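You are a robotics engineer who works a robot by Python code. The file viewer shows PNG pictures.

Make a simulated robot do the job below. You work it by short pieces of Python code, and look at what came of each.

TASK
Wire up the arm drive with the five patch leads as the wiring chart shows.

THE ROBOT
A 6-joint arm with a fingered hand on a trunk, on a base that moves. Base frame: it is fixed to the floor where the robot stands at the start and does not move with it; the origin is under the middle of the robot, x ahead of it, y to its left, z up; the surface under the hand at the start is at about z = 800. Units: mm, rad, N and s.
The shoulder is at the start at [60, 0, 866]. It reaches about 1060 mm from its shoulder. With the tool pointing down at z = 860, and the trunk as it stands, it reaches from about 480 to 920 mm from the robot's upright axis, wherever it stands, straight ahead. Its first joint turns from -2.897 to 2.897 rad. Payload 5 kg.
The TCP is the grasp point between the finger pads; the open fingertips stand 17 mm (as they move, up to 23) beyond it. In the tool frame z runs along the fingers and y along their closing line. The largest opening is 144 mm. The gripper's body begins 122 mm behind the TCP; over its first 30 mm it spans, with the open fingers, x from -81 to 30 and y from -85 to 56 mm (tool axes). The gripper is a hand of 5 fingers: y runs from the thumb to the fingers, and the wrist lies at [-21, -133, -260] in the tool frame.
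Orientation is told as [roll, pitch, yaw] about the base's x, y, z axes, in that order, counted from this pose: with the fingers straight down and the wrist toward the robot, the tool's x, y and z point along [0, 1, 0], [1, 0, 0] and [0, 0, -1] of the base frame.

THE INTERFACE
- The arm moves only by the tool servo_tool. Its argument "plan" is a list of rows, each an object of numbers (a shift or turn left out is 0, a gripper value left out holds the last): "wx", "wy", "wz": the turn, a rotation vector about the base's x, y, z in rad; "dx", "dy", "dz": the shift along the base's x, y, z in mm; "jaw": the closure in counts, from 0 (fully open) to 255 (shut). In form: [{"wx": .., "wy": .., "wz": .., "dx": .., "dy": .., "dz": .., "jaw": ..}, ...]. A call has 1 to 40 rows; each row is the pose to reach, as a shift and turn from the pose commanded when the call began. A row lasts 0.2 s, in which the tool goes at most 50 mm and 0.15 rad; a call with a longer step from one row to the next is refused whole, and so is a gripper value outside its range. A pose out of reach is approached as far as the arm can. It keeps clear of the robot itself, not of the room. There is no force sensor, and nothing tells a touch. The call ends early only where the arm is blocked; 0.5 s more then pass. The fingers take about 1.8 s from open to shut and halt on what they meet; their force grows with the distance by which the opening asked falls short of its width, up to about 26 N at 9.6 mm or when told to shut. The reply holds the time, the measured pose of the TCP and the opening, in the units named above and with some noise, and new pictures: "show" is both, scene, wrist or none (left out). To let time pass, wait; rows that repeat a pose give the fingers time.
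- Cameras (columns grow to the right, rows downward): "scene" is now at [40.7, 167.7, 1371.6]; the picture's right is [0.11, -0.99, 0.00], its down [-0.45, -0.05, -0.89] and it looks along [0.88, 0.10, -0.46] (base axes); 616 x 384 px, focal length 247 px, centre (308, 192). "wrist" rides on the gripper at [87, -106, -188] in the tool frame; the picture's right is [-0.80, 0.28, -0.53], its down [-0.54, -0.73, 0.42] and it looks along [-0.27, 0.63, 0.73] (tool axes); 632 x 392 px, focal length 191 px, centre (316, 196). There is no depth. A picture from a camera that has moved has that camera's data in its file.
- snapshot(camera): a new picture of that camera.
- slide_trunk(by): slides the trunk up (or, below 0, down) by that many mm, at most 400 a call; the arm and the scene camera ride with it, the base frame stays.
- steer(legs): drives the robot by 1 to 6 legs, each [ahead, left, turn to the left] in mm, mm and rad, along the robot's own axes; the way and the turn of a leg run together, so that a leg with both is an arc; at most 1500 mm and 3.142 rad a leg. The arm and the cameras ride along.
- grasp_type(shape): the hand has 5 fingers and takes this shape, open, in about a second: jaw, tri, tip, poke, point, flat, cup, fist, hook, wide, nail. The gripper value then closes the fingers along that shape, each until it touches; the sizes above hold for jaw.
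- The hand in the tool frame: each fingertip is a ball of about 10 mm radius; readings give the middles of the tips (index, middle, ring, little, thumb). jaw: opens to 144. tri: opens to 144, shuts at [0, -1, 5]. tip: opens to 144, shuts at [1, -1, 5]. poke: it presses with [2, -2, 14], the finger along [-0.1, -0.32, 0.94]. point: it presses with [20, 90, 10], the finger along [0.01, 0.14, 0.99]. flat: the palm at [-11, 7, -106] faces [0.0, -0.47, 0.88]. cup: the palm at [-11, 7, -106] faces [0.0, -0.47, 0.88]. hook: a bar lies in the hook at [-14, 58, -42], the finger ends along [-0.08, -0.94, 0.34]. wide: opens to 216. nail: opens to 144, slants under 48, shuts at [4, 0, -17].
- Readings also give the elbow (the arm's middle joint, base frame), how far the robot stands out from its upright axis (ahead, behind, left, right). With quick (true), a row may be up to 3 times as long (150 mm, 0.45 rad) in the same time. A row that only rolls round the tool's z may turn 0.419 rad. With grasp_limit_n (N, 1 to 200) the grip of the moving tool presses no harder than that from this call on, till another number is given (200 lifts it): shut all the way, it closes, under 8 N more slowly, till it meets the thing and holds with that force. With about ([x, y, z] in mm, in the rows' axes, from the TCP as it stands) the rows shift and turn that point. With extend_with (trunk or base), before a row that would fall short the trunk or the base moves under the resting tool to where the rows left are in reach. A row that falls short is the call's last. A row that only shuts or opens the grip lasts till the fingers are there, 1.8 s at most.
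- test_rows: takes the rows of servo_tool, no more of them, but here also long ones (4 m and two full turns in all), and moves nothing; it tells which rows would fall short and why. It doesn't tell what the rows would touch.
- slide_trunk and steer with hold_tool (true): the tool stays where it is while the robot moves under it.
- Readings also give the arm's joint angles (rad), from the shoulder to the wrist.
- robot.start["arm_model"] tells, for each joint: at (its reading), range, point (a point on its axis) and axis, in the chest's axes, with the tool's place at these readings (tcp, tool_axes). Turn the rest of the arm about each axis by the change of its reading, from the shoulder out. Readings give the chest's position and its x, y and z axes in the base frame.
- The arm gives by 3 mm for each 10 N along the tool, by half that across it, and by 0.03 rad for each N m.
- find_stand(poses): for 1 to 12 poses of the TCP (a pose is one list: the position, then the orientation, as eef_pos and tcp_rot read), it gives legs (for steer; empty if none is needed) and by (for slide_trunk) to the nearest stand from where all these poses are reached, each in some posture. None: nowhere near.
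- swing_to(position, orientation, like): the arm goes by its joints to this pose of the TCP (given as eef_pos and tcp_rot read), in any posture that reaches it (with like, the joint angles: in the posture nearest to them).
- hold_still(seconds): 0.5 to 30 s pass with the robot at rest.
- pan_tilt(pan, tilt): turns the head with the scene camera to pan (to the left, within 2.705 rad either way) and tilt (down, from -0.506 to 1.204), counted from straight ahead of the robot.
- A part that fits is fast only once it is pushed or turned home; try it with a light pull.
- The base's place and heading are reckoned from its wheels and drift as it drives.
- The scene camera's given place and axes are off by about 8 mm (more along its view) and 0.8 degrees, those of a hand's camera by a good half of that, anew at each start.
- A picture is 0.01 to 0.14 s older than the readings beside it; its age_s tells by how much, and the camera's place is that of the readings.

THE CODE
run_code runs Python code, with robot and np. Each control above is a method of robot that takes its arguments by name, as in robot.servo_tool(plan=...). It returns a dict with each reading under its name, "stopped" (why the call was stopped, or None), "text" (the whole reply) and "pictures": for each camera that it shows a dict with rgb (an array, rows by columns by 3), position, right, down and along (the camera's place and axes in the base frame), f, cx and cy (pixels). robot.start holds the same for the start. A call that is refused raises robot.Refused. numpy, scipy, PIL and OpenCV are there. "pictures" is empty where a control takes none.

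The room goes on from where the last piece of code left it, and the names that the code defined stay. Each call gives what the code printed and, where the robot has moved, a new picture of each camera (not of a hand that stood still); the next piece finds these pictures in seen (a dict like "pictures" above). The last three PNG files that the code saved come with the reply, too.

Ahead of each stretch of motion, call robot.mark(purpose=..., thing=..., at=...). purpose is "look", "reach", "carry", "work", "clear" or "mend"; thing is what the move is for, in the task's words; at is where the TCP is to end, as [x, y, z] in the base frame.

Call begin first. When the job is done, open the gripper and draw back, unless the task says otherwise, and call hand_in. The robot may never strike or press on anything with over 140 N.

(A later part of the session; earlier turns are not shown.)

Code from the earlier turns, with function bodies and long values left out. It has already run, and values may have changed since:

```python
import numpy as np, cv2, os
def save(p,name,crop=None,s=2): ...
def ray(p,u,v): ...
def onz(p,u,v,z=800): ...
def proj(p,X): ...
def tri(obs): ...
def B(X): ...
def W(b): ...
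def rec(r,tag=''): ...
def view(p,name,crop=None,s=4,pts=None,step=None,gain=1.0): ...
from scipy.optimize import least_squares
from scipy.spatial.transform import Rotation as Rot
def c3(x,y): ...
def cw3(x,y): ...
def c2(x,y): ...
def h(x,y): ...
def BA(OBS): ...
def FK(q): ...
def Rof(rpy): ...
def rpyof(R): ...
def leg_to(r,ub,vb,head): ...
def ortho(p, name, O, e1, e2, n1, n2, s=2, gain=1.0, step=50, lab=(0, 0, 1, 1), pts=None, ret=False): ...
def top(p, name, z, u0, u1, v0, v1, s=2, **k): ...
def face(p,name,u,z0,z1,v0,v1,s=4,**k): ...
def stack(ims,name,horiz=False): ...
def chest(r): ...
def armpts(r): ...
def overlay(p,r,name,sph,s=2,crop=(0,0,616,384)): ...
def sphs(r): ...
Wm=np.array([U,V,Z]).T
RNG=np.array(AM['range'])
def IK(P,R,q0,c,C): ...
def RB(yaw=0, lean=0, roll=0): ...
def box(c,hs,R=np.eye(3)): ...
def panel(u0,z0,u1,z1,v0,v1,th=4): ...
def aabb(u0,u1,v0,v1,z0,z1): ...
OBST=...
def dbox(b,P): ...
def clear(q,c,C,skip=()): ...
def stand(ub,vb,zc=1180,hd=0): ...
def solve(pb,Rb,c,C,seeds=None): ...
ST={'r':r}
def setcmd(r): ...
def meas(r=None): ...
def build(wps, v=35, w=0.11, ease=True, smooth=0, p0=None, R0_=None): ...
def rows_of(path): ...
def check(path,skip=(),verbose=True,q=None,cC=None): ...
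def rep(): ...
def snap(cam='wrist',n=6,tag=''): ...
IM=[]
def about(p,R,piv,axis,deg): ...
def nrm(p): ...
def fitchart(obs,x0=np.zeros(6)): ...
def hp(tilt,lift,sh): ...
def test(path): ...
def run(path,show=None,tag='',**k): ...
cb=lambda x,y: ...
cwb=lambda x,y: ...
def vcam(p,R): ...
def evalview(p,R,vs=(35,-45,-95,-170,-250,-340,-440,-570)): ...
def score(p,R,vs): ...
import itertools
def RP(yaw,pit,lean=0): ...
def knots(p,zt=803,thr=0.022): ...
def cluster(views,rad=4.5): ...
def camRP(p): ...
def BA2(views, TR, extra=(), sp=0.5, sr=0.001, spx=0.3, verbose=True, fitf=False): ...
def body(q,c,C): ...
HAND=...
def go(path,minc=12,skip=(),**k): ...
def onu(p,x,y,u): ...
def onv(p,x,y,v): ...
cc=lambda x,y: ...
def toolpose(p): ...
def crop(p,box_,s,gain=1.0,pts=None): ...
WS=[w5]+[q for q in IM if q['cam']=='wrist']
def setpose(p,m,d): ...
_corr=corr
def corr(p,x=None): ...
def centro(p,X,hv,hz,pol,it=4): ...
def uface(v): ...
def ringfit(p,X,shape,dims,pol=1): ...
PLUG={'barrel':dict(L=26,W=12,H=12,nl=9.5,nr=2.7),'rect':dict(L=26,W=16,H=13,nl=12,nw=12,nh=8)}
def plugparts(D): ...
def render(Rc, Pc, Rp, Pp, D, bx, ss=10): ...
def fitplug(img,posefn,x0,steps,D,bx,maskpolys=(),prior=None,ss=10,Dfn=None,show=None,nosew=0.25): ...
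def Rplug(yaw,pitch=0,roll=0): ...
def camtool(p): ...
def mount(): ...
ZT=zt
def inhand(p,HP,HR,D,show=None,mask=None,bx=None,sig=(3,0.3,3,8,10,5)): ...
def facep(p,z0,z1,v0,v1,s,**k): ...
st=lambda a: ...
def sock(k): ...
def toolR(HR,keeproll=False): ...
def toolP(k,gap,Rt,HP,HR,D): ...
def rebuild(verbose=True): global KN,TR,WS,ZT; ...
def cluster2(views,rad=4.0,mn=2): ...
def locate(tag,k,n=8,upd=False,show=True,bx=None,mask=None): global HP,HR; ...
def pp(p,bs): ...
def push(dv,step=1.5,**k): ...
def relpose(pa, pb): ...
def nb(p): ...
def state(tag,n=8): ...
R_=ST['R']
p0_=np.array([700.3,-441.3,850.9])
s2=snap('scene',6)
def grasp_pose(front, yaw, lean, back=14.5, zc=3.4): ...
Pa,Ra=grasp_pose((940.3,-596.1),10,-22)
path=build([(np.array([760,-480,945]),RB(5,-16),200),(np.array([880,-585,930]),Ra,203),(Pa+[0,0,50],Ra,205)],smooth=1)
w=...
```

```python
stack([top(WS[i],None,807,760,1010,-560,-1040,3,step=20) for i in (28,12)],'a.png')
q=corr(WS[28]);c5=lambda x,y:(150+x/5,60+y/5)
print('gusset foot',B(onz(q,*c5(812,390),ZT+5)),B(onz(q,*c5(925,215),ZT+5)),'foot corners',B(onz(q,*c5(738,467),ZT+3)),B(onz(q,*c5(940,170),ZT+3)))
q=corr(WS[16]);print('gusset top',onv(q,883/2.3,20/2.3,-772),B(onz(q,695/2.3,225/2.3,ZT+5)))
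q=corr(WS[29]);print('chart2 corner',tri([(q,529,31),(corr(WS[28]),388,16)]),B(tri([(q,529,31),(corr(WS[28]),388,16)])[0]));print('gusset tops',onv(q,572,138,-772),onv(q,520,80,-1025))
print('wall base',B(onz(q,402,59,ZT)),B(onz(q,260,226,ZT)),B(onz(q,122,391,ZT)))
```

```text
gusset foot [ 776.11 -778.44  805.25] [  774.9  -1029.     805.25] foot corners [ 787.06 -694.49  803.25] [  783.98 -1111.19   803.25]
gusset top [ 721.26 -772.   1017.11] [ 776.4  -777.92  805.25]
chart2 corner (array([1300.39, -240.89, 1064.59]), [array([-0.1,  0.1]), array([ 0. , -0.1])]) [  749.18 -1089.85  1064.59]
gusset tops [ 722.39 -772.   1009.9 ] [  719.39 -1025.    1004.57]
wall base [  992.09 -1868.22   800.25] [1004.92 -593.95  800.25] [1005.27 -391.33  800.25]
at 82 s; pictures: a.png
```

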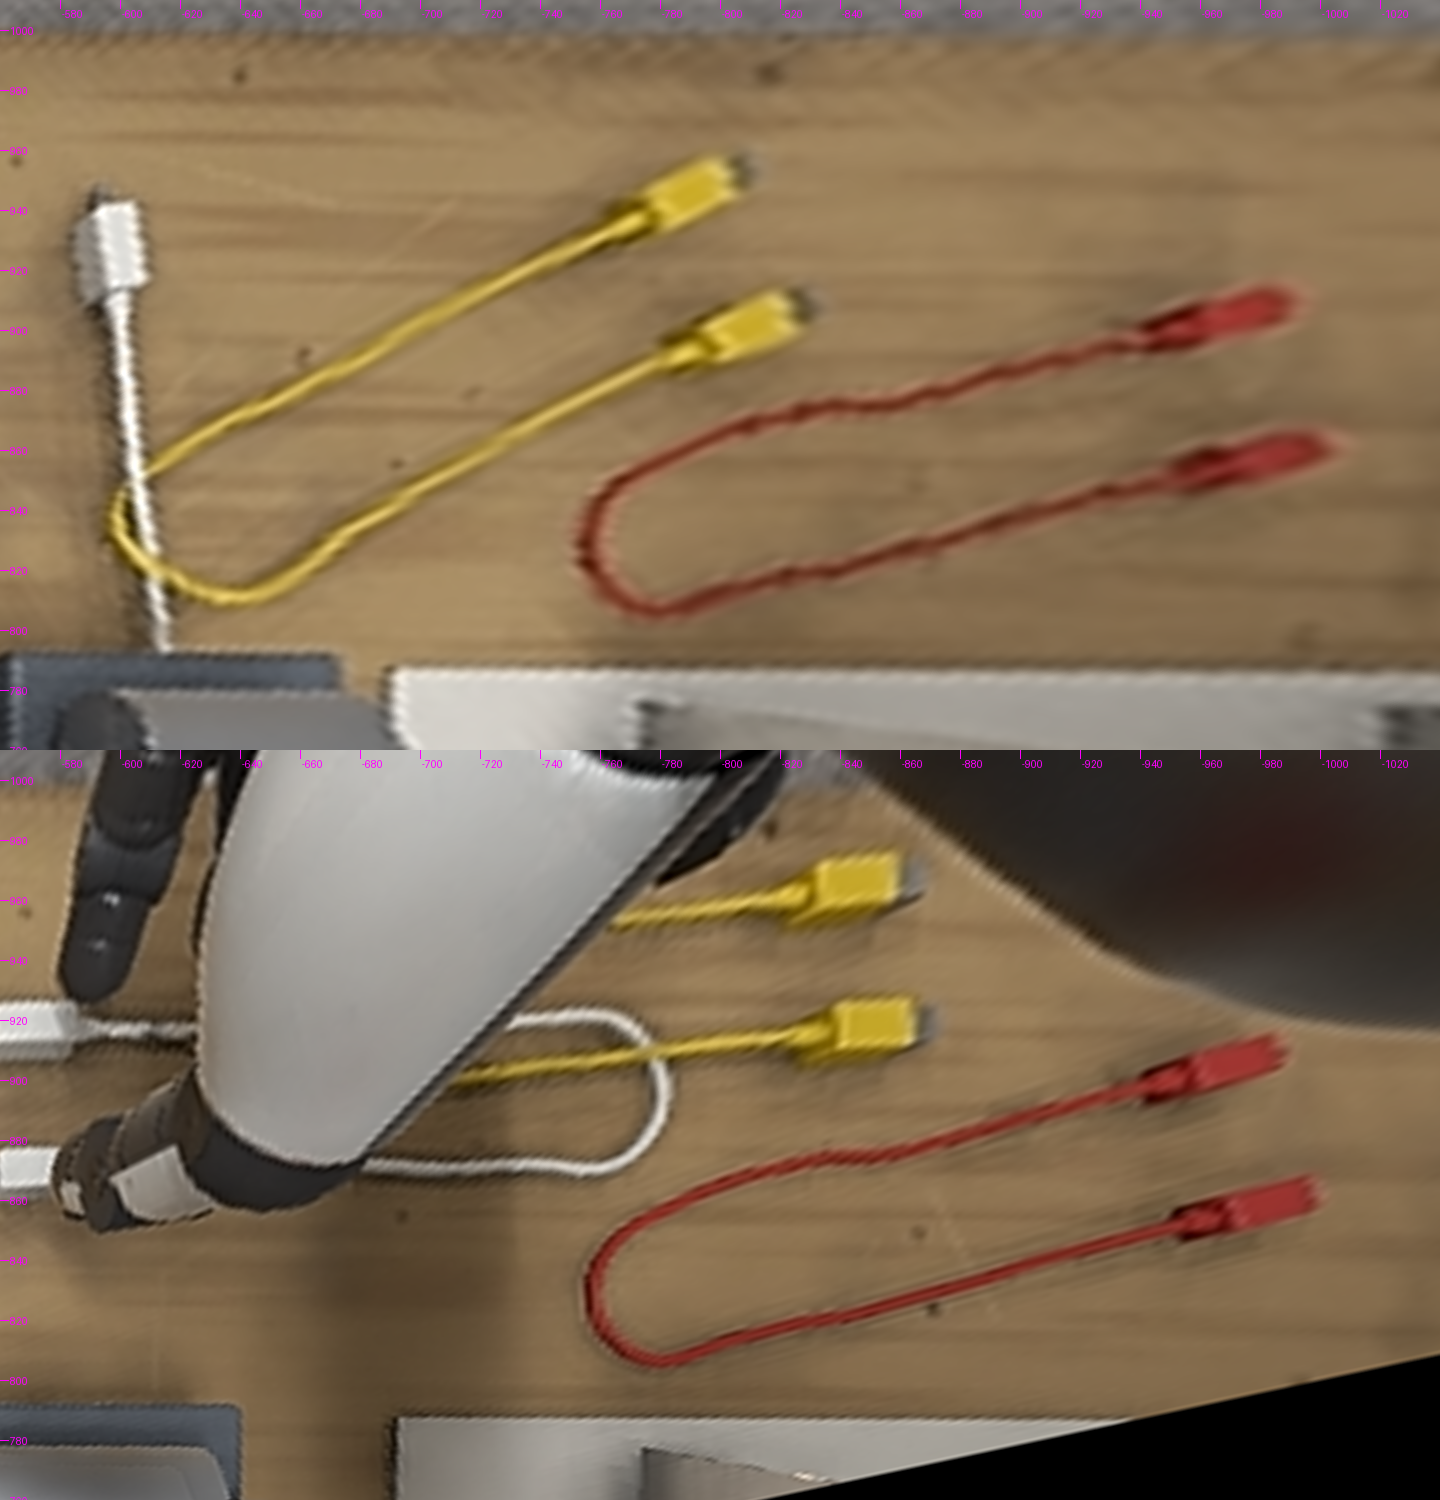

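```python
OBST['chart2']=panel(597,803,749,1065,-690,-1112);OBST['foot2']=aabb(597,788,-692,-1112,800,806)
OBST['gus2a']=panel(778,805,720,1012,-774,-782,th=2);OBST['gus2a2']=aabb(640,745,-775,-781,800,900);OBST['gus2b']=panel(778,805,720,1012,-1025,-1033,th=2)
OBST['wall']=aabb(1006,1200,2000,-3000,0,3000)
cN,CN=chest(ST['r']);qN=np.array(ST['r']['joint angles'])
def search(cen,hd,stands,leans=(-35,-25,-15,0,15,25,35),mis=(-20,-10,0,10,20),top=8):
    res=[]
    for (dv,dz),rev,lean,mi in itertools.product(stands,(0,1),leans,mis):
        yaw=hd+180*rev+mi;c_=cN+W([0,dv,dz])
        p,R=grasp_pose(cen,yaw,lean,back=0)
        wc=p+R@np.array([-21.4,-133.4,-260.2])
        if wc[0]>960 or np.linalg.norm(W(wc)-c_-CN[:,0]*60)>762: continue
        for sd_ in ([0.4,0.7,0,1.3,-1,0.8,2.2],[0.4,0.7,0,1.3,0.6,0.7,-1.5]):
            q,e=IK(W(p),Wm@R,sd_,c_,CN);q[4:]=(q[4:]+np.pi)%(2*np.pi)-np.pi
            if e<1e-3 and np.all(q>=RNG[:,0]-1e-6) and np.all(q<=RNG[:,1]+1e-6):
                cl=clear(q,c_,CN,('plat','foot2'));res.append((cl[0][0]-abs(mi)*0.3,dv,dz,rev,round(yaw),lean,mi,np.round(q,2).tolist(),cl[:2]));break
    res.sort(key=lambda a:-a[0])
    for st_ in stands:
        for rev in (0,1):
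            for a in [a for a in res if a[1:3]==st_ and a[3]==rev][:2]: print(a[1:])
search((899,-805),-66,[(0,0),(0,172),(-200,172)])
print('red');search((904,-970),-78,[(-280,172)]);search((857,-980),-78,[(-280,172)])
```

```text
(0, 0, 0, -46, -35, 20, [0.38, 1.15, 0.0, 0.76, -1.32, 1.4, 2.15], [(-71, 'chart', 'upper'), (28, 'gusset', 'upper')])
(0, 0, 1, 124, 35, 10, [0.72, 0.92, 0.0, 1.1, 0.78, 0.69, -2.37], [(-33, 'chart2', 'wrist'), (-21, 'gus2a', 'wrist')])
(0, 0, 1, 134, 35, 20, [0.76, 0.99, 0.0, 0.98, 0.71, 0.92, -2.54], [(-30, 'chart2', 'wrist'), (-17, 'chart', 'fore')])
(0, 172, 0, -46, -35, 20, [0.38, 1.49, 0.0, 0.56, -1.33, 1.3, 2.31], [(-23, 'chart', 'upper'), (29, 'wall', 'cam')])
(0, 172, 1, 124, 35, 10, [0.72, 1.21, 0.0, 1.02, 1.12, 0.58, -2.7], [(-33, 'chart2', 'wrist'), (-21, 'gus2a', 'wrist')])
(0, 172, 1, 134, 35, 20, [0.76, 1.28, 0.0, 0.89, 0.93, 0.8, -2.76], [(-30, 'chart2', 'wrist'), (-15, 'gus2a', 'flange')])
(-200, 172, 0, -46, -35, 20, [0.11, 1.26, 0.0, 1.0, -1.36, 1.39, 2.62], [(29, 'wall', 'cam'), (30, 'gus2a', 'hand')])
(-200, 172, 0, -46, -25, 20, [0.15, 1.32, 0.0, 0.82, -1.24, 1.51, 2.3], [(3, 'wall', 'cam'), (31, 'chart', 'upper')])
(-200, 172, 1, 124, 0, 10, [0.56, 1.25, 0.0, 0.86, -2.08, -1.06, 1.82], [(-3, 'chart2', 'fore'), (10, 'gus2a', 'cam')])
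(-200, 172, 1, 134, 0, 20, [0.57, 1.36, 0.0, 0.63, -2.06, -1.29, 1.84], [(0, 'chart2', 'fore'), (21, 'chart', 'upper')])
red
(-280, 172, 1, 112, 0, 10, [0.64, 1.37, 0.0, 0.61, -2.15, -1.07, 2.03], [(-13, 'chart2', 'fore'), (30, 'chart', 'upper')])
(-280, 172, 1, 102, 0, 0, [0.63, 1.26, 0.0, 0.83, -2.18, -0.84, 2.05], [(-23, 'chart2', 'wrist'), (34, 'gus2b', 'wrist')])
(-280, 172, 0, -58, -25, 20, [0.28, 1.41, 0.0, 0.64, -1.25, 1.65, 2.23], [(5, 'chart', 'upper'), (6, 'chart2', 'fore')])
(-280, 172, 0, -58, -35, 20, [0.24, 1.33, 0.0, 0.85, -1.34, 1.5, 2.55], [(-8, 'chart2', 'fore'), (26, 'chart', 'upper')])
(-280, 172, 1, 102, 0, 0, [0.68, 1.15, 0.0, 1.05, -2.1, -0.79, 1.86], [(-31, 'chart2', 'wrist'), (6, 'gus2b', 'flange')])
(-280, 172, 1, 82, -35, -20, [0.81, 1.48, 0.0, 0.56, -1.81, -1.28, 2.56], [(-27, 'chart2', 'wrist'), (1, 'gus2b', 'cam')])
at 82 s; pictures: none, as the robot has not moved
```

```python
s2=snap('scene',4);t,R,pts,ax=armpts(ST['r'])
overlay(dict(s2,rgb=s2['rgb'].astype(np.uint8)),None,'a.png',[(pts[1]+(pts[3]-pts[1])*k,55) for k in (0.2,0.5,0.8,1.0)]+[(pts[5]-ax[4]*k,42+k/35) for k in (100,250)],3,(280,60,616,384))
search((899,-805),-66,[(-100,172),(-140,172)],leans=(-40,-35,-30),mis=(10,15,20,25))
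for dv in (-100,-140):
  c_=cN+W([0,dv,172])
  for n,(p,R) in dict(pw=((700,28,850),RB(0,-30)),ctl=((700,-56,850),RB(0,-30)),INA=((700,-222,850),RB(0,-35)),OUTB=((700,-342,850),RB(0,-20)),mS=((700,-561,850),RB(0,-8)),blue=((848,35,816),RB(85,-10)),blue2=((895,25,816),RB(85,-10)),green=((908,-212,816),RB(63,-15)),front=((560,-50,816),RB(90,0))).items():
    so=solve(p,R,c_,CN,seeds=[[0,0.6,0,1.5,-1,1,1.5]]);print(dv,n,so,clear(so[0],c_,CN,('dev','mot','motc','plat'))[:2] if so else None)
```

```text
(-100, 172, 0, -46, -35, 20, [0.25, 1.33, 0.0, 0.87, -1.36, 1.31, 2.52], [(29, 'chart', 'upper'), (29, 'wall', 'cam')])
(-100, 172, 0, -46, -40, 20, [0.24, 1.31, 0.0, 0.95, -1.45, 1.27, 2.69], [(27, 'gus2a', 'hand'), (34, 'chart', 'upper')])
(-140, 172, 0, -46, -35, 20, [0.2, 1.29, 0.0, 0.93, -1.36, 1.34, 2.57], [(29, 'wall', 'cam'), (30, 'gus2a', 'hand')])
(-140, 172, 0, -46, -40, 20, [0.18, 1.28, 0.0, 1.0, -1.45, 1.3, 2.73], [(27, 'gus2a', 'hand'), (42, 'chart', 'upper')])
-100 pw [array([-1.  ,  1.14,  0.  ,  1.11, -1.23,  1.64,  2.6 ])] [(194, 'chart', 'upper'), (241, 'gusset', 'upper')]
-100 ctl [array([-0.93,  0.96,  0.  ,  1.46, -1.22,  1.43,  2.77])] [(201, 'chart', 'upper'), (246, 'gusset', 'upper')]
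-100 INA [] None
-100 OUTB [array([-0.47,  0.63,  0.  ,  2.07, -1.34,  0.99,  2.81])] [(92, 'chart', 'fore'), (99, 'foot', 'hand')]
-100 mS [array([ 0.03,  0.59,  0.  ,  2.07, -1.38,  0.83,  2.39])] [(32, 'tray', 'hand'), (62, 'chart2', 'hand')]
-100 blue [array([-0.65,  1.05,  0.  ,  1.26, -1.07,  0.44,  1.52])] [(87, 'wall', 'hand'), (147, 'chart', 'upper')]
-100 blue2 [array([-0.59,  1.14,  0.  ,  1.08, -0.89,  0.47,  1.26])] [(40, 'wall', 'hand'), (120, 'chart', 'upper')]
-100 green [array([-0.32,  0.92,  0.  ,  1.55, -1.55,  0.34,  2.16])] [(37, 'wall', 'hand'), (126, 'chart', 'fore')]
-100 front [array([-0.96,  0.61,  0.  ,  2.16, -1.78,  0.6 ,  2.35])] [(224, 'chart', 'fore'), (235, 'foot', 'hand')]
-140 pw [array([-1.03,  1.26,  0.  ,  0.88, -1.26,  1.77,  2.49])] [(173, 'chart', 'upper'), (227, 'gusset', 'upper')]
-140 ctl [array([-0.97,  1.04,  0.  ,  1.31, -1.22,  1.52,  2.7 ])] [(188, 'chart', 'upper'), (240, 'gusset', 'upper')]
-140 INA [] None
-140 OUTB [array([-0.55,  0.66,  0.  ,  2.  , -1.28,  1.05,  2.78])] [(87, 'chart', 'fore'), (99, 'foot', 'hand')]
-140 mS [array([-0.06,  0.59,  0.  ,  2.07, -1.34,  0.87,  2.4 ])] [(32, 'tray', 'hand'), (62, 'chart2', 'hand')]
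-140 blue [array([-0.69,  1.12,  0.  ,  1.13, -0.99,  0.52,  1.42])] [(87, 'wall', 'hand'), (128, 'chart', 'upper')]
-140 blue2 [array([-0.64,  1.22,  0.  ,  0.93, -0.84,  0.57,  1.19])] [(40, 'wall', 'hand'), (95, 'chart', 'upper')]
-140 green [array([-0.38,  0.95,  0.  ,  1.49, -1.44,  0.39,  2.07])] [(37, 'wall', 'hand'), (119, 'chart', 'fore')]
-140 front [array([-1.01,  0.66,  0.  ,  2.06, -1.65,  0.63,  2.22])] [(218, 'chart', 'fore'), (235, 'foot', 'hand')]
at 82 s; pictures: a.png
```

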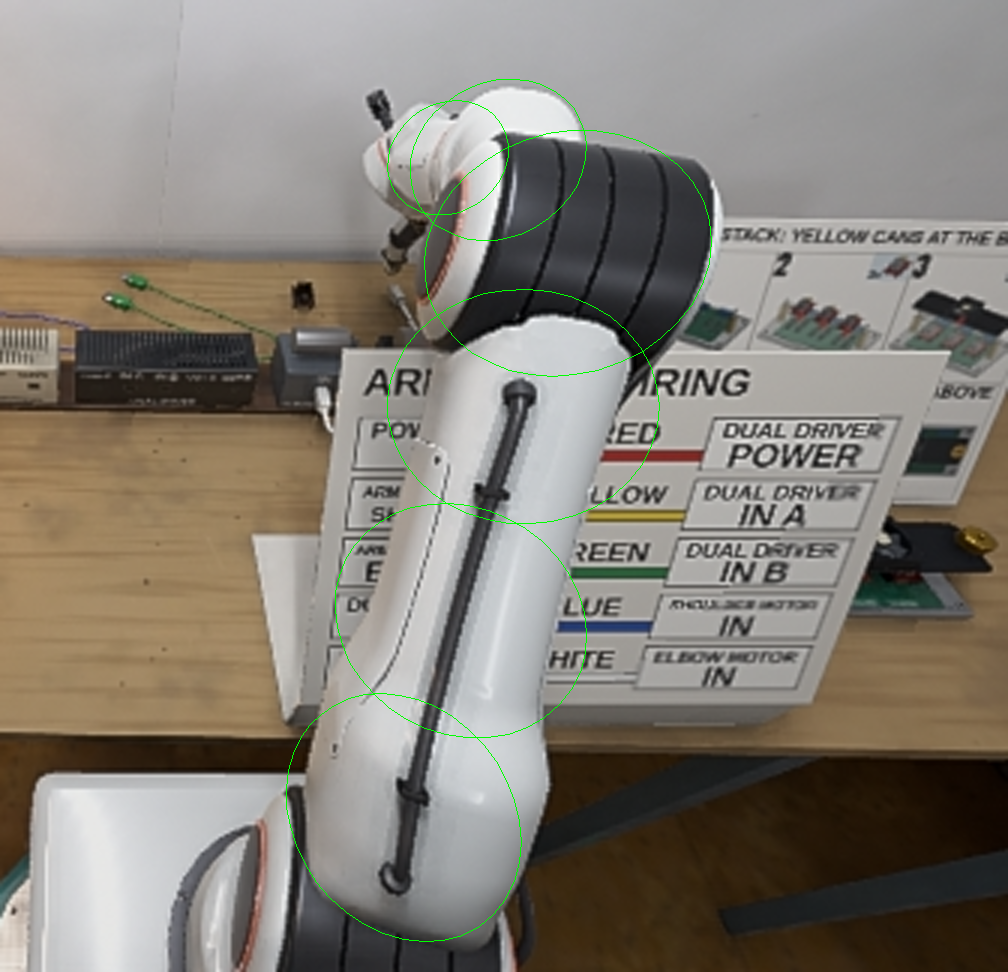

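```python
import copy
ODO=dict(R=np.eye(3),t=np.zeros(3),k=0)   # true = R@odo+t (base frame)
def xf_reading(r,R,t):
    if 'eef_pos' in r:
        r['eef_pos']=(R@np.array(r['eef_pos'])+t).tolist();r['tcp_rot']=rpyof(R@Rof(r['tcp_rot'])).tolist()
        r['chest position']=(R@np.array(r['chest position'])+t).tolist();r['chest axes']=(np.array(r['chest axes'])@R.T).tolist()
        x,y,hd=r['robot x, y, heading'];a=R@np.array([x,y,0])+t;r['robot x, y, heading']=[a[0],a[1],hd+np.arctan2(R[1,0],R[0,0])]
def xf_pic(p,R,t):
    p['position']=R@np.array(p['position'])+t
    for k in('right','down','along'): p[k]=R@np.array(p[k])
def rec(r,tag=''):
    xf_reading(r,ODO['R'],ODO['t'])
    for p in r['pictures'].values(): xf_pic(p,ODO['R'],ODO['t'])
    return r
def snap(cam='wrist',n=6,tag=''):
    ps=[robot.snapshot(camera=cam)['pictures'][cam] for i in range(n)]
    p=dict(ps[-1]);p['rgb']=np.clip(np.mean([q['rgb'] for q in ps],0),0,255).astype(np.float32);p['cam']=cam;p['tag']=tag;xf_pic(p,ODO['R'],ODO['t'])
    p['r']=copy.deepcopy({a:b for a,b in ST['r'].items() if a not in('pictures','text')});p['cmd']=(ST['p'].copy(),ST['R'].copy());p['stand']=ODO['k'];IM.append(p);return p
def rows_of(path):
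    rows=[]
    for p,R,j in path:
        d=ODO['R'].T@W(p-ST['p']);w=ODO['R'].T@Wm@Rot.from_matrix(R@ST['R'].T).as_rotvec()
        rows.append(dict(dx=float(d[0]),dy=float(d[1]),dz=float(d[2]),wx=float(w[0]),wy=float(w[1]),wz=float(w[2]),jaw=float(j)))
    return rows
def trunk(by,**k):
    r=rec(robot.slide_trunk(by=by,**k));ST['r']=r
    if not k.get('hold_tool'): ST['p']=ST['p']+[0,0,by]
    zc=r['chest position'][2];b=B(r['chest position']);OBST['plat']=aabb(0,b[0]+184,b[1]+190,b[1]-190,zc-300,zc-170);rep();print('chest',b,r['stopped'])
def drive(leg):
    a=ST['r']['robot x, y, heading'];r=rec(robot.steer(legs=[leg]));b=r['robot x, y, heading'];ST['r']=r;ODO['k']+=1
    Rz=Rot.from_euler('z',b[2]-a[2]).as_matrix();ST['p']=B(Rz@(W(ST['p'])-[a[0],a[1],0])+[b[0],b[1],0]);ST['R']=Rz@ST['R']
    zc=r['chest position'][2];b=B(r['chest position']);OBST['plat']=aabb(0,b[0]+184,b[1]+190,b[1]-190,zc-300,zc-170);rep();print('chest',b,r['robot x, y, heading'],r['stopped'])
def register(rad=7):
    # fit the odometry error of the present stand to the known knots
    vs=[p for p in IM if p['cam']=='wrist' and p.get('stand',0)==ODO['k']];A=[];Bk=[]
    for p in vs:
        if 'kn' not in p: p['kn']=knots(p,ZT)
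        q=_corr(p)
        for k in p['kn']:
            b=B(onz(q,k[2],k[3],ZT));d=np.linalg.norm(KN[:,:2]-b[:2],axis=1)
            if d.min()<rad: A.append(np.r_[b[:2],np.linalg.norm(W(b)-q['position'])]);Bk.append(KN[d.argmin(),:2])
    A=np.array(A);Bk=np.array(Bk);c=B(ST['r']['chest position'])[:2]
    def f(x):
        Rz=np.array([[np.cos(x[2]),-np.sin(x[2])],[np.sin(x[2]),np.cos(x[2])]])
        return np.r_[(((A[:,:2]-c)@Rz.T+c+x[:2]-Bk)/(0.5+A[:,2:]/800)).ravel(),x[:2]/3,x[2]/0.005]
    s=least_squares(f,np.zeros(3),loss='soft_l1',x_scale=[1,1,.002]);x=s.x
    print('register n',len(A),'shift',x[:2],'deg %.3f'%np.degrees(x[2]),'res %.2f'%np.median(np.abs(s.fun)))
    R=Rot.from_euler('z',x[2]).as_matrix();cw=W([c[0],c[1],0]);t=cw+W([x[0],x[1],0])-R@cw
    for p in IM:
        if p.get('stand',0)==ODO['k']:
            xf_pic(p,R,t);xf_reading(p['r'],R,t);p['cmd']=(B(R@W(p['cmd'][0])+t),R@p['cmd'][1]);p.pop('fix',None)
    xf_reading(ST['r'],R,t);ST['p']=B(R@W(ST['p'])+t);ST['R']=R@ST['R'];ODO['t']=R@ODO['t']+t;ODO['R']=R@ODO['R']
Py,Ry=grasp_pose((899,-805),-48,-37,back=0)
robot.mark(purpose="reach",thing="yellow lead, first plug (it is hooked into the white lead)",at=W(Py).tolist())
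trunk(170)
drive([0,-110,0])
w=snap('wrist',8,tag='stand1');register();rebuild()
view(w,'a.png',None,2.2,step=50,gain=1.2)
```

```text
t 84.2 pos [ 922.7  -598.14 1034.9 ] err [-0.22  0.72 -0.64] rot err(deg) [-0.02 -0.24 -0.12] w 28.9 q [0.284, 0.628, 0.0, 1.457, -1.005, 0.688, 1.67]
chest [ 130.6  -318.27 1174.1 ] None
t 85.7 pos [ 924.05 -708.52 1035.1 ] err [ 5.09 -0.01 -0.44] rot err(deg) [-0.19 -0.27 -0.01] w 28.9 q [0.284, 0.63, 0.0, 1.456, -1.011, 0.689, 1.674]
chest [ 131.59 -426.46 1172.4 ] [np.float64(391.1), np.float64(-209.1), np.float64(0.791)] None
register n 4 shift [-3.09  1.64] deg 0.034 res 0.85
mount deg [ 0.16  0.08 -0.25] +- [0.05 0.06 0.06] mm [ -0.43   6.64 -14.48] +- [0.55 0.54 0.69] zt 800.02+-0.89 df -0.00 rms 0.193 med 0.067
per view rms [0.34, 0.08, 0.15, 0.14, 0.19, 0.18, 0.18, 0.21, 0.21, 0.11, 0.19, 0.22, 0.22, 0.12, 0.06, 0.35, 0.18, 0.13, 0.19, 0.05, 0.29, 0.22, 0.26, 0.08, 0.15, 0.13, 0.22, 0.12, 0.27, 0.09, 0.42]
at 86 s; pictures: scene, wrist, a.png
```

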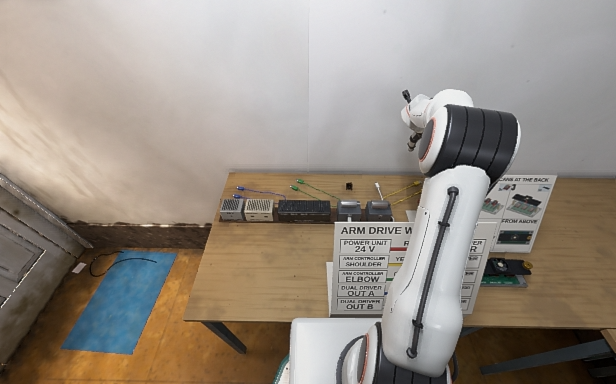

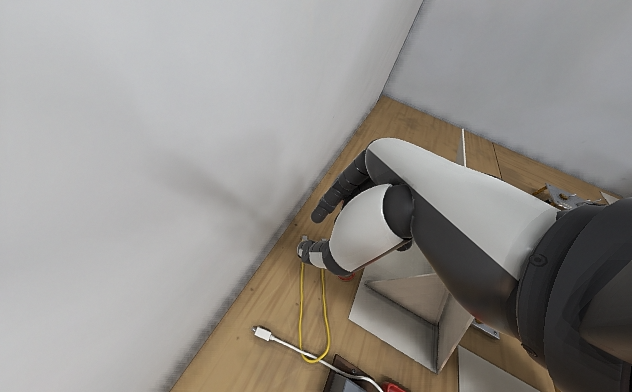

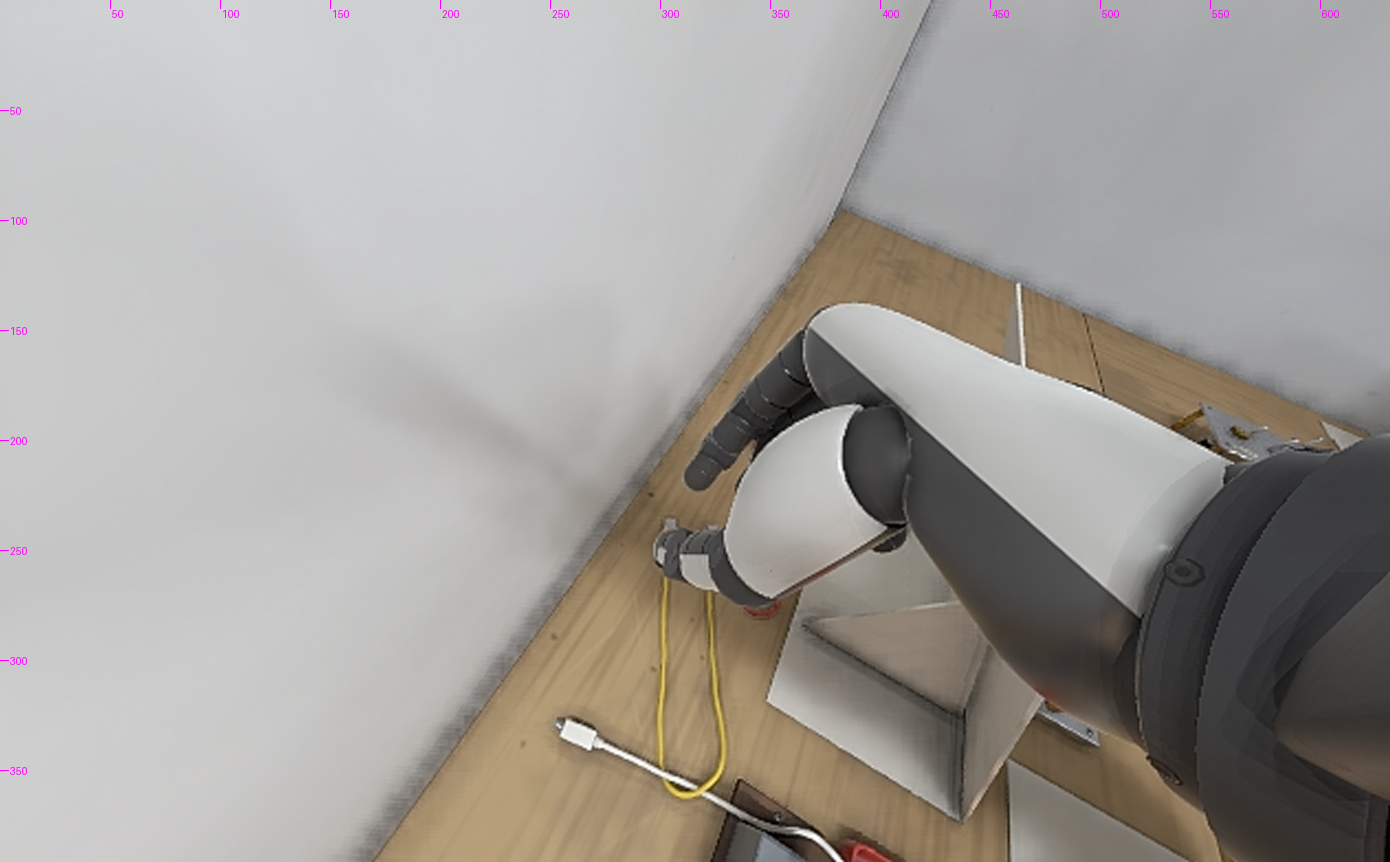

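```python
p_,R_=meas();ST['p']=p_-[-0.3,0.6,-0.6];ST['R']=Rot.from_rotvec(np.radians([0.02,0.24,0.12])).as_matrix()@R_
def body(q,c,C):
    t,R,pts,ax=FK(q);t=C@t+c;R=C@R;pts=pts@C.T+c;ax=ax@C.T;w=pts[5]
    S=[(w,52,'wrist')]+[(w-ax[4]*k,42+k/35,'fore') for k in range(30,400,25)]+[(w+ax[6]*k,40,'flange') for k in (40,70,100,130)]+[(t+R@np.array(a),b,'cam' if a[0]>40 else 'hand') for a,b in HAND]
    S+=[(pts[1]+(pts[3]-pts[1])*k,66 if k>0.9 else 58,'upper') for k in np.linspace(0.1,1,8)]
    return np.array([s[0] for s in S])@Wm,np.array([s[1] for s in S]),[s[2] for s in S]
Py,Ry=grasp_pose((899,-805),-48,-37,back=0);print(Py)
path=build([(np.array([905,-770,950]),RB(-25,-33),195),(Py+[0,0,38],Ry,190)],smooth=1)
check(path+build([(Py,Ry)],p0=path[-1][0],R0_=Ry))
if go(path,20):
    w=snap('wrist',8,tag='yellow1');register();rebuild(False)
    view(w,'a.png',(250,170,400,310),8,gain=1.2);top(w,'b.png',807,840,990,-720,-880,6,step=10)
```

```text
[ 896.54 -801.82  814.62]
rows 14 maxdq 0.16 qend [ 0.23  1.33  0.    0.86 -1.39  1.36  2.56] bad [] {'chart2': (40, 'hand', 3), 'wall': (31, 'cam', 11), 'gus2a': (32, 'hand', 13), 'gus2a2': (51, 'hand', 11), 'chart': (34, 'upper', 13), 'foot2': (27, 'hand', 13)}
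rows 12 maxdq 0.16 qend [ 0.23  1.25  0.    0.92 -1.38  1.37  2.53] bad [] {'chart2': (40, 'hand', 3), 'wall': (31, 'cam', 11), 'gus2a': (41, 'hand', 11), 'gus2a2': (51, 'hand', 11), 'chart': (62, 'upper', 11), 'foot2': (54, 'hand', 11)}
t 89.3 pos [ 895.72 -802.17  852.5 ] err [-0.82 -0.35 -0.12] rot err(deg) [-0.37  0.05  0.04] w 36.0 q [0.232, 1.248, 0.0, 0.927, -1.391, 1.37, 2.541]
register n 8 shift [-0.34 -4.45] deg 0.255 res 1.39
at 89 s; pictures: scene, wrist, a.png, b.png
```

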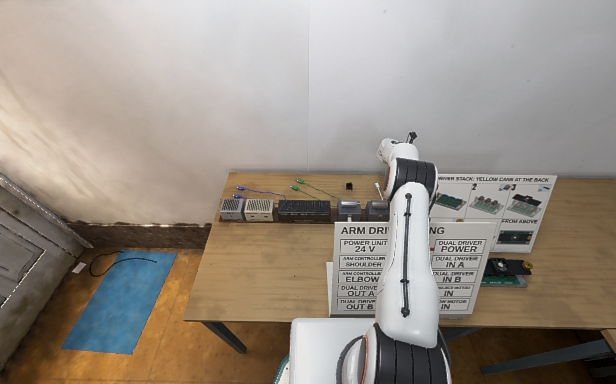

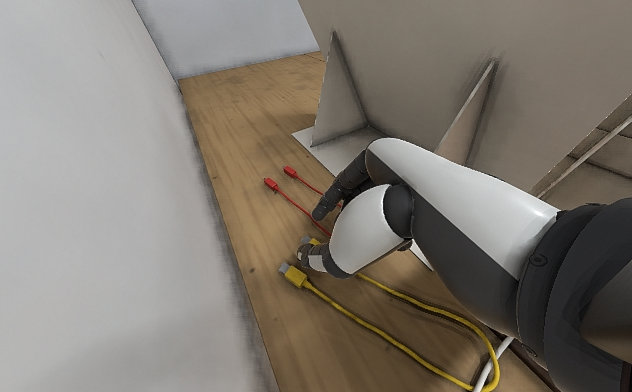

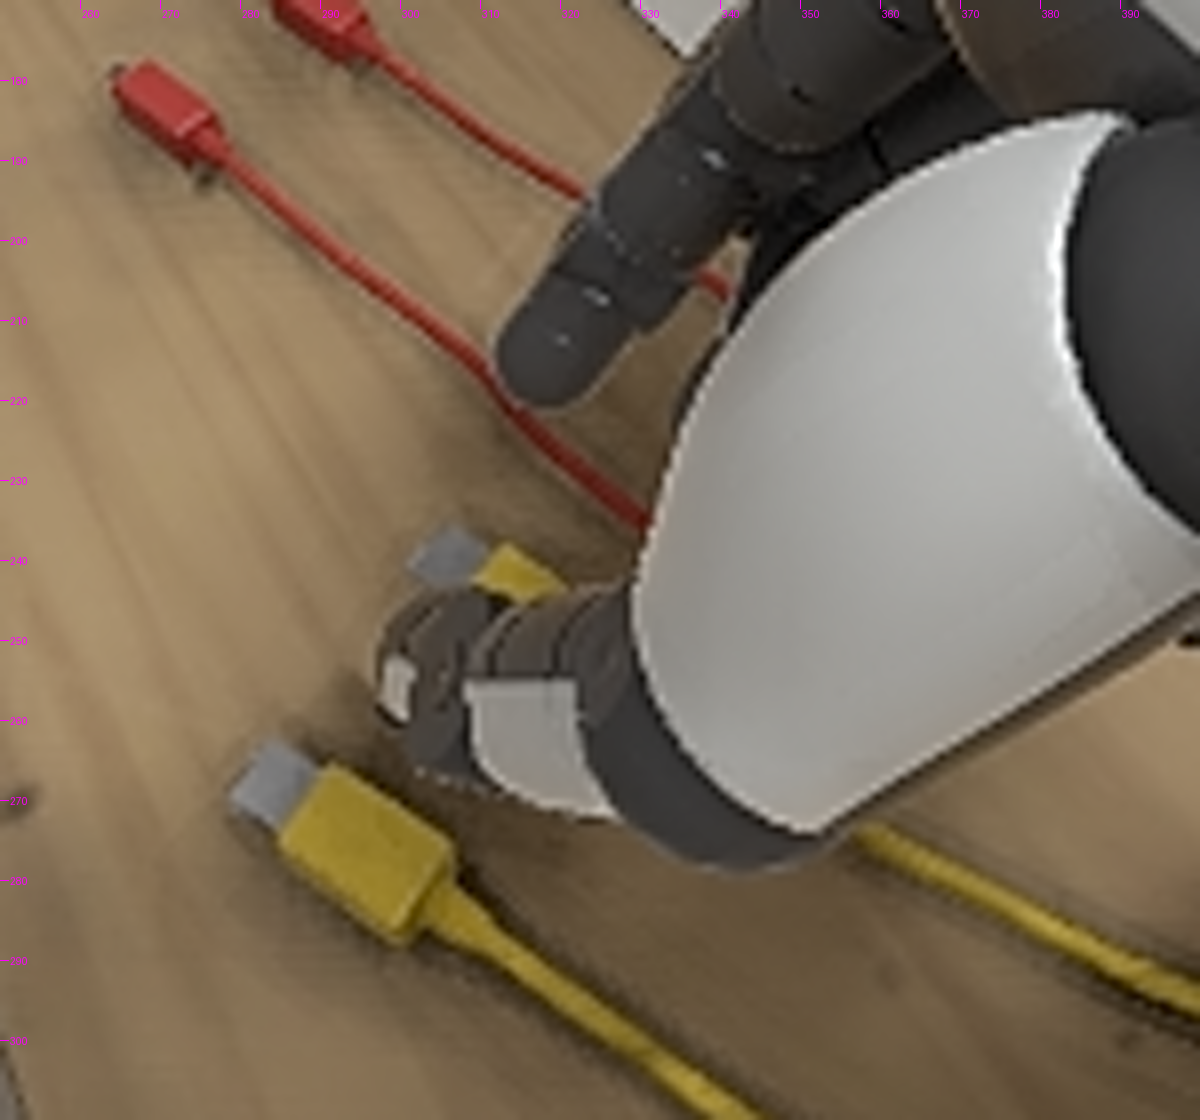

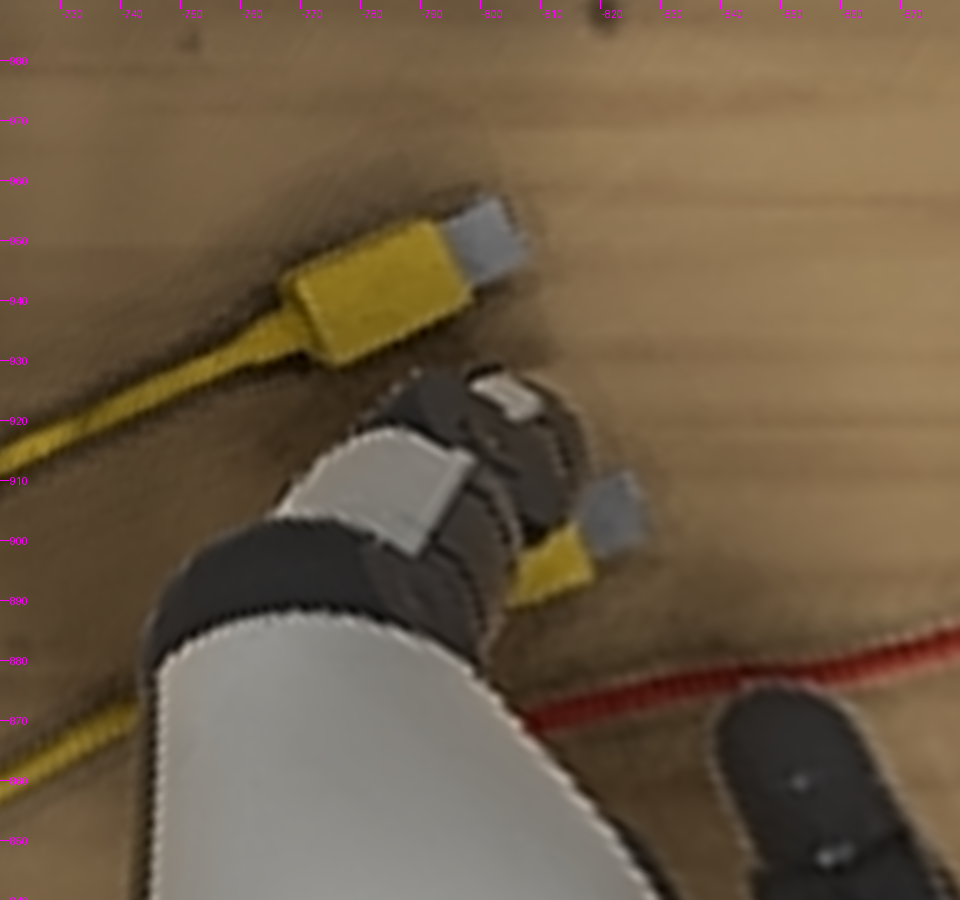

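```python
sh_=[]
Dfn=lambda x:dict(L=x[3],W=x[4],H=x[5],nl=x[6],nw=x[7],nh=8)
def fit_lying(p,front,yaw,D=None,mask=(),half=24,show=None,free=False):
    q=corr(p);hd=np.array([np.cos(np.radians(yaw)),np.sin(np.radians(yaw)),0])
    c=proj(q,W(np.r_[front[:2],ZT+6]-hd*9));bx=(max(int(c[0])-half,0),max(int(c[1])-half+5,0),min(int(c[0])+half,632),min(int(c[1])+half-5,392))
    if free:
        x,sd,e=fitplug(p['rgb'],lambda x:(q['Rb'],q['Pb'],Rplug(x[2]),np.array([x[0],x[1],ZT+0.45+x[5]/2])),[front[0],front[1],yaw,26,16,12,11,12],[.25,.25,1,.3,.3,.3,.3,.3],None,bx,mask,Dfn=Dfn,show=show,nosew=1)
    else:
        x0=np.array([front[0],front[1],yaw])
        x,sd,e=fitplug(p['rgb'],lambda x:(q['Rb'],q['Pb'],Rplug(x[2]),np.array([x[0],x[1],ZT+D['zc']])),x0,[.25,.25,1],D,bx,mask,prior=(x0,[5,5,8]),show=show,nosew=0.7 if 'nw' in D else 0.25)
    print(x,sd,'%.1f'%e);return x
TH=[(296,252),(300,246),(306,243),(318,245),(332,242),(345,282),(300,268)]
fit_lying(w,(947,-794),-66,mask=[TH],show=sh_,free=True)
fit_lying(WS[12],(912,-205),63,show=sh_,free=True,half=28)
fit_lying(WS[11],(912,-205),63,show=sh_,free=True,half=28)
stack(sh_,'a.png')
```

```text
[ 946.78 -792.85  -64.42   25.24   15.13   13.06   12.4    12.31] [0.08 0.17 0.18 0.17 0.13 0.34 0.29 0.2 ] 5.7
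[ 911.58 -204.12   60.58   25.46   15.04   10.77   12.05   12.58] [0.11 0.16 0.22 0.14 0.08 0.1  0.36 0.36] 5.4
[ 911.41 -205.75   59.05   25.07   15.11   10.76   12.16   13.38] [0.12 0.08 0.31 0.12 0.17 0.09 0.15 0.27] 5.8
at 89 s; pictures: none, as the robot has not moved
```

```python
import inspect, time
names=[k for k,v in globals().items() if callable(v) and getattr(v,'__module__',None)==RB.__module__ and not k.startswith('_')]
print(HAND, RNG)
print(ST['r']['text'])
view(w,'a.png',s=2,gain=1.2)
s=snap('scene',6,'chk');view(s,'b.png',s=2,gain=1.2)
view(w,'c.png',(240,170,400,290),s=8,gain=1.2)
```

```text
[([90, -118, -196], 22), ([50, -100, -188], 20), ([-21, -10, -120], 42), ([-50, 15, -95], 32), ([0, 15, -100], 32), ([-58, 25, -58], 14), ([-38, 28, -43], 13), ([-14, 28, -37], 13), ([10, 55, -70], 16), ([6, 45, -30], 12), ([5, -45, -85], 27), ([0, -45, -45], 15), ([0, -35, -20], 12)] [[-2.86  2.86]
 [-1.47  2.06]
 [ 0.    0.  ]
 [ 0.03  2.57]
 [-2.86  2.86]
 [-2.86  2.86]
 [-3.    3.  ]]
time_s: 89.3
eef_pos: [1204.1, 66.7, 852.5]
tcp_rot: [0.65, -0.005, -1.623]
width: 36.0
shape: tip
fingertips: [[1.3, 28.1, 5.7], [-12.1, -5.0, -65.8], [-36.2, -10.0, -79.7], [-52.6, -11.9, -87.5], [-0.1, -30.1, 4.3]]
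joint angles: [0.232, 1.248, 0.0, 0.927, -1.391, 1.37, 2.541]
elbow: [729.9, 16.6, 1250.2]
joints allow a turn about the tool's z of: [0.873, -1.571]
trunk travel left (down, up): [-583.0, 7.0]
robot x, y, heading: [391.1, -209.2, 0.791]
stands out: [838.0, 319.0, 319.0, 422.0]
chest position: [394.8, -208.2, 1172.4]
chest axes: [[0.7023, 0.7118, -0.0018], [-0.7118, 0.7023, 0.0003], [0.0015, 0.001, 1.0]]
head pan, tilt: [0.0, 0.852]
at 89 s; pictures: a.png, b.png, c.png
```

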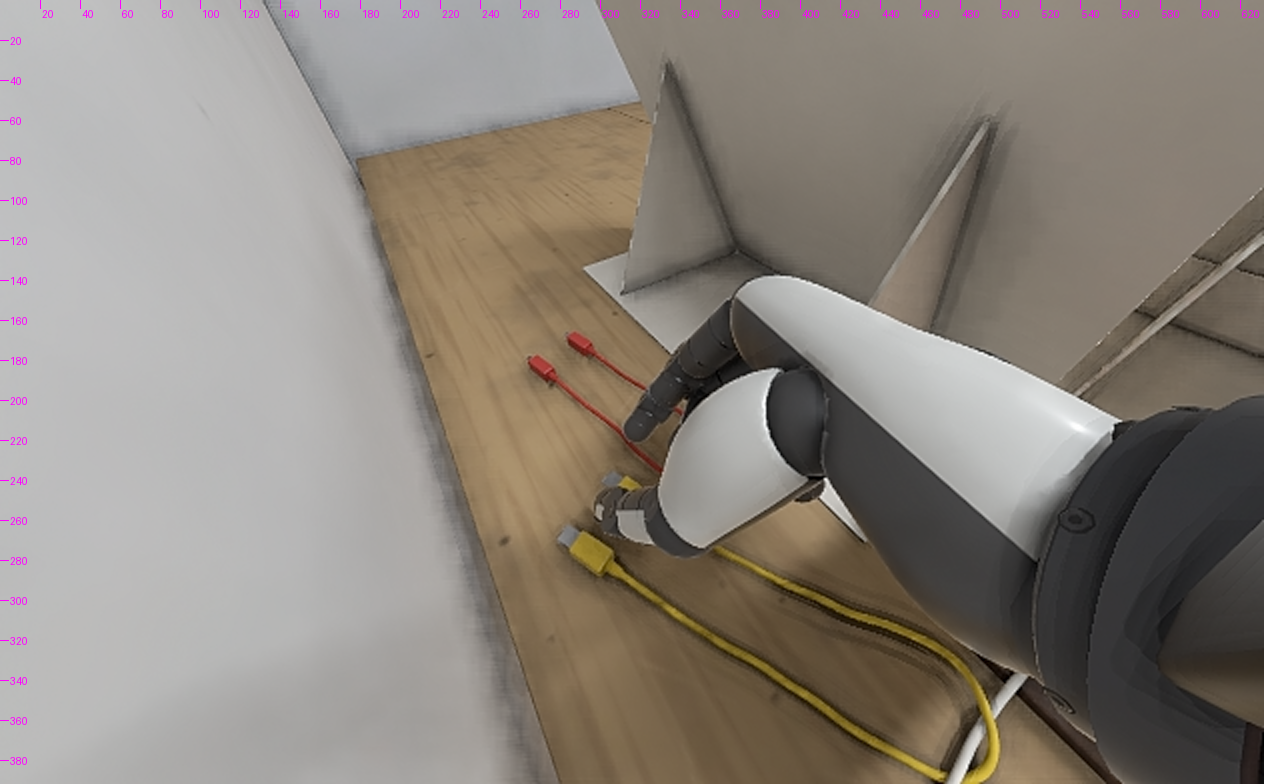

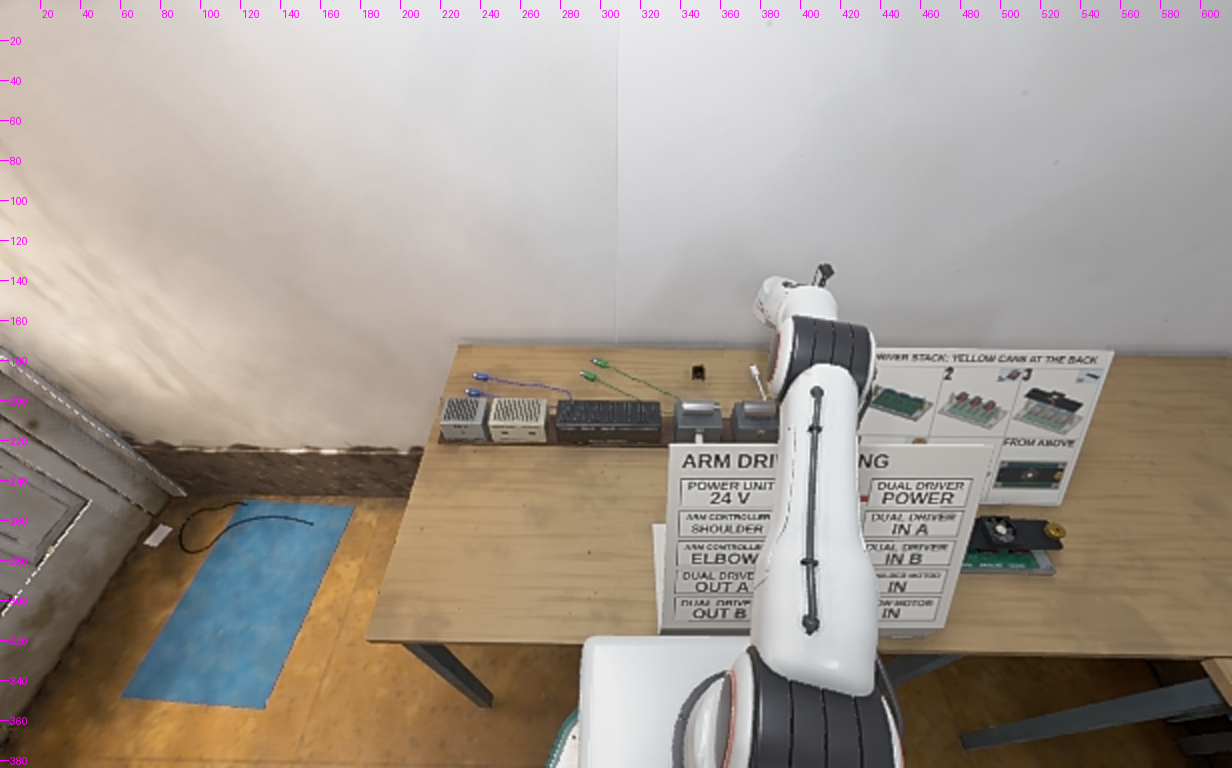

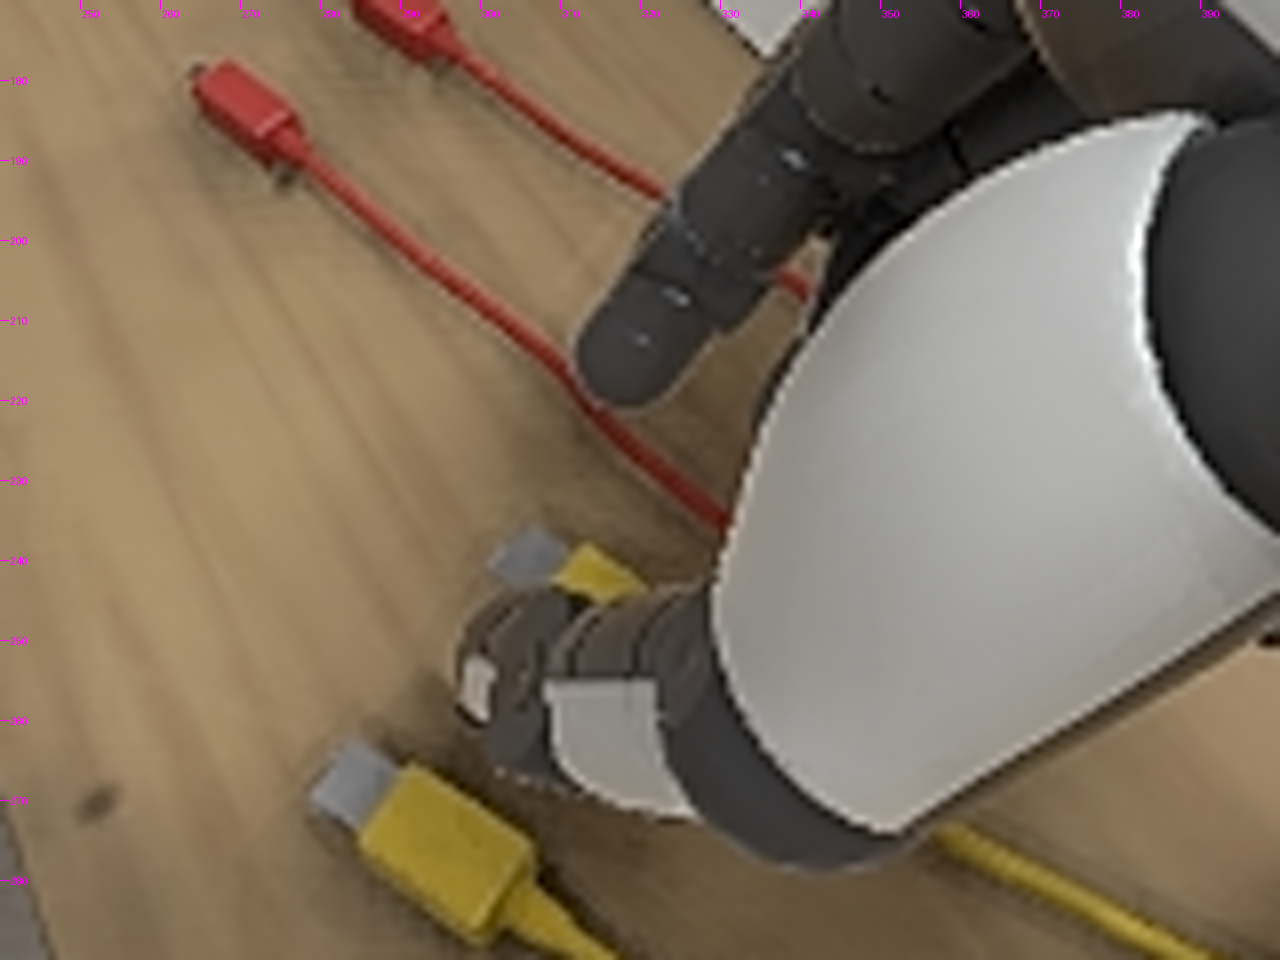

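```python
PLUG['barrel']['zc']=6.0
PLUG['rect']={'L':25.3,'W':15.1,'H':10.8,'nl':12,'nw':12.4,'nh':8,'zc':6.0}
DR=PLUG['rect'];DB=PLUG['barrel']
sh=[]
xf=fit_lying(w,(946.8,-792.9),-64,DR,mask=[[(294,240),(345,240),(345,280),(322,273),(302,268),(295,258)]],show=sh)
xn=fit_lying(w,(903,-816),-65,DR,mask=[[(295,250),(298,245),(304,243),(312,244),(316,245.5),(322,243.5),(330,243),(331,225),(360,225),(360,290),(270,290),(270,258)],[(305,200),(345,200),(345,240),(330,238),(312,222)]],show=sh)
stack(sh,'a.png')
tp,tR=camtool(w);print(tp,ST['p'],Rot.from_matrix(tR@ST['R'].T).as_rotvec(degrees=True))
top(w,'b.png',ZT+6,780,1005,-680,-1020,s=4,gain=1.2,step=20)
```

```text
[ 946.75 -793.54  -64.35] [0.08 0.07 0.2 ] 5.7
[ 901.96 -814.22  -69.33] [0.16 0.2  1.06] 4.2
[ 897.69 -802.27  852.32] [ 897.87 -802.85  852.62] [-0.19  0.17 -0.  ]
at 89 s; pictures: a.png, b.png
```

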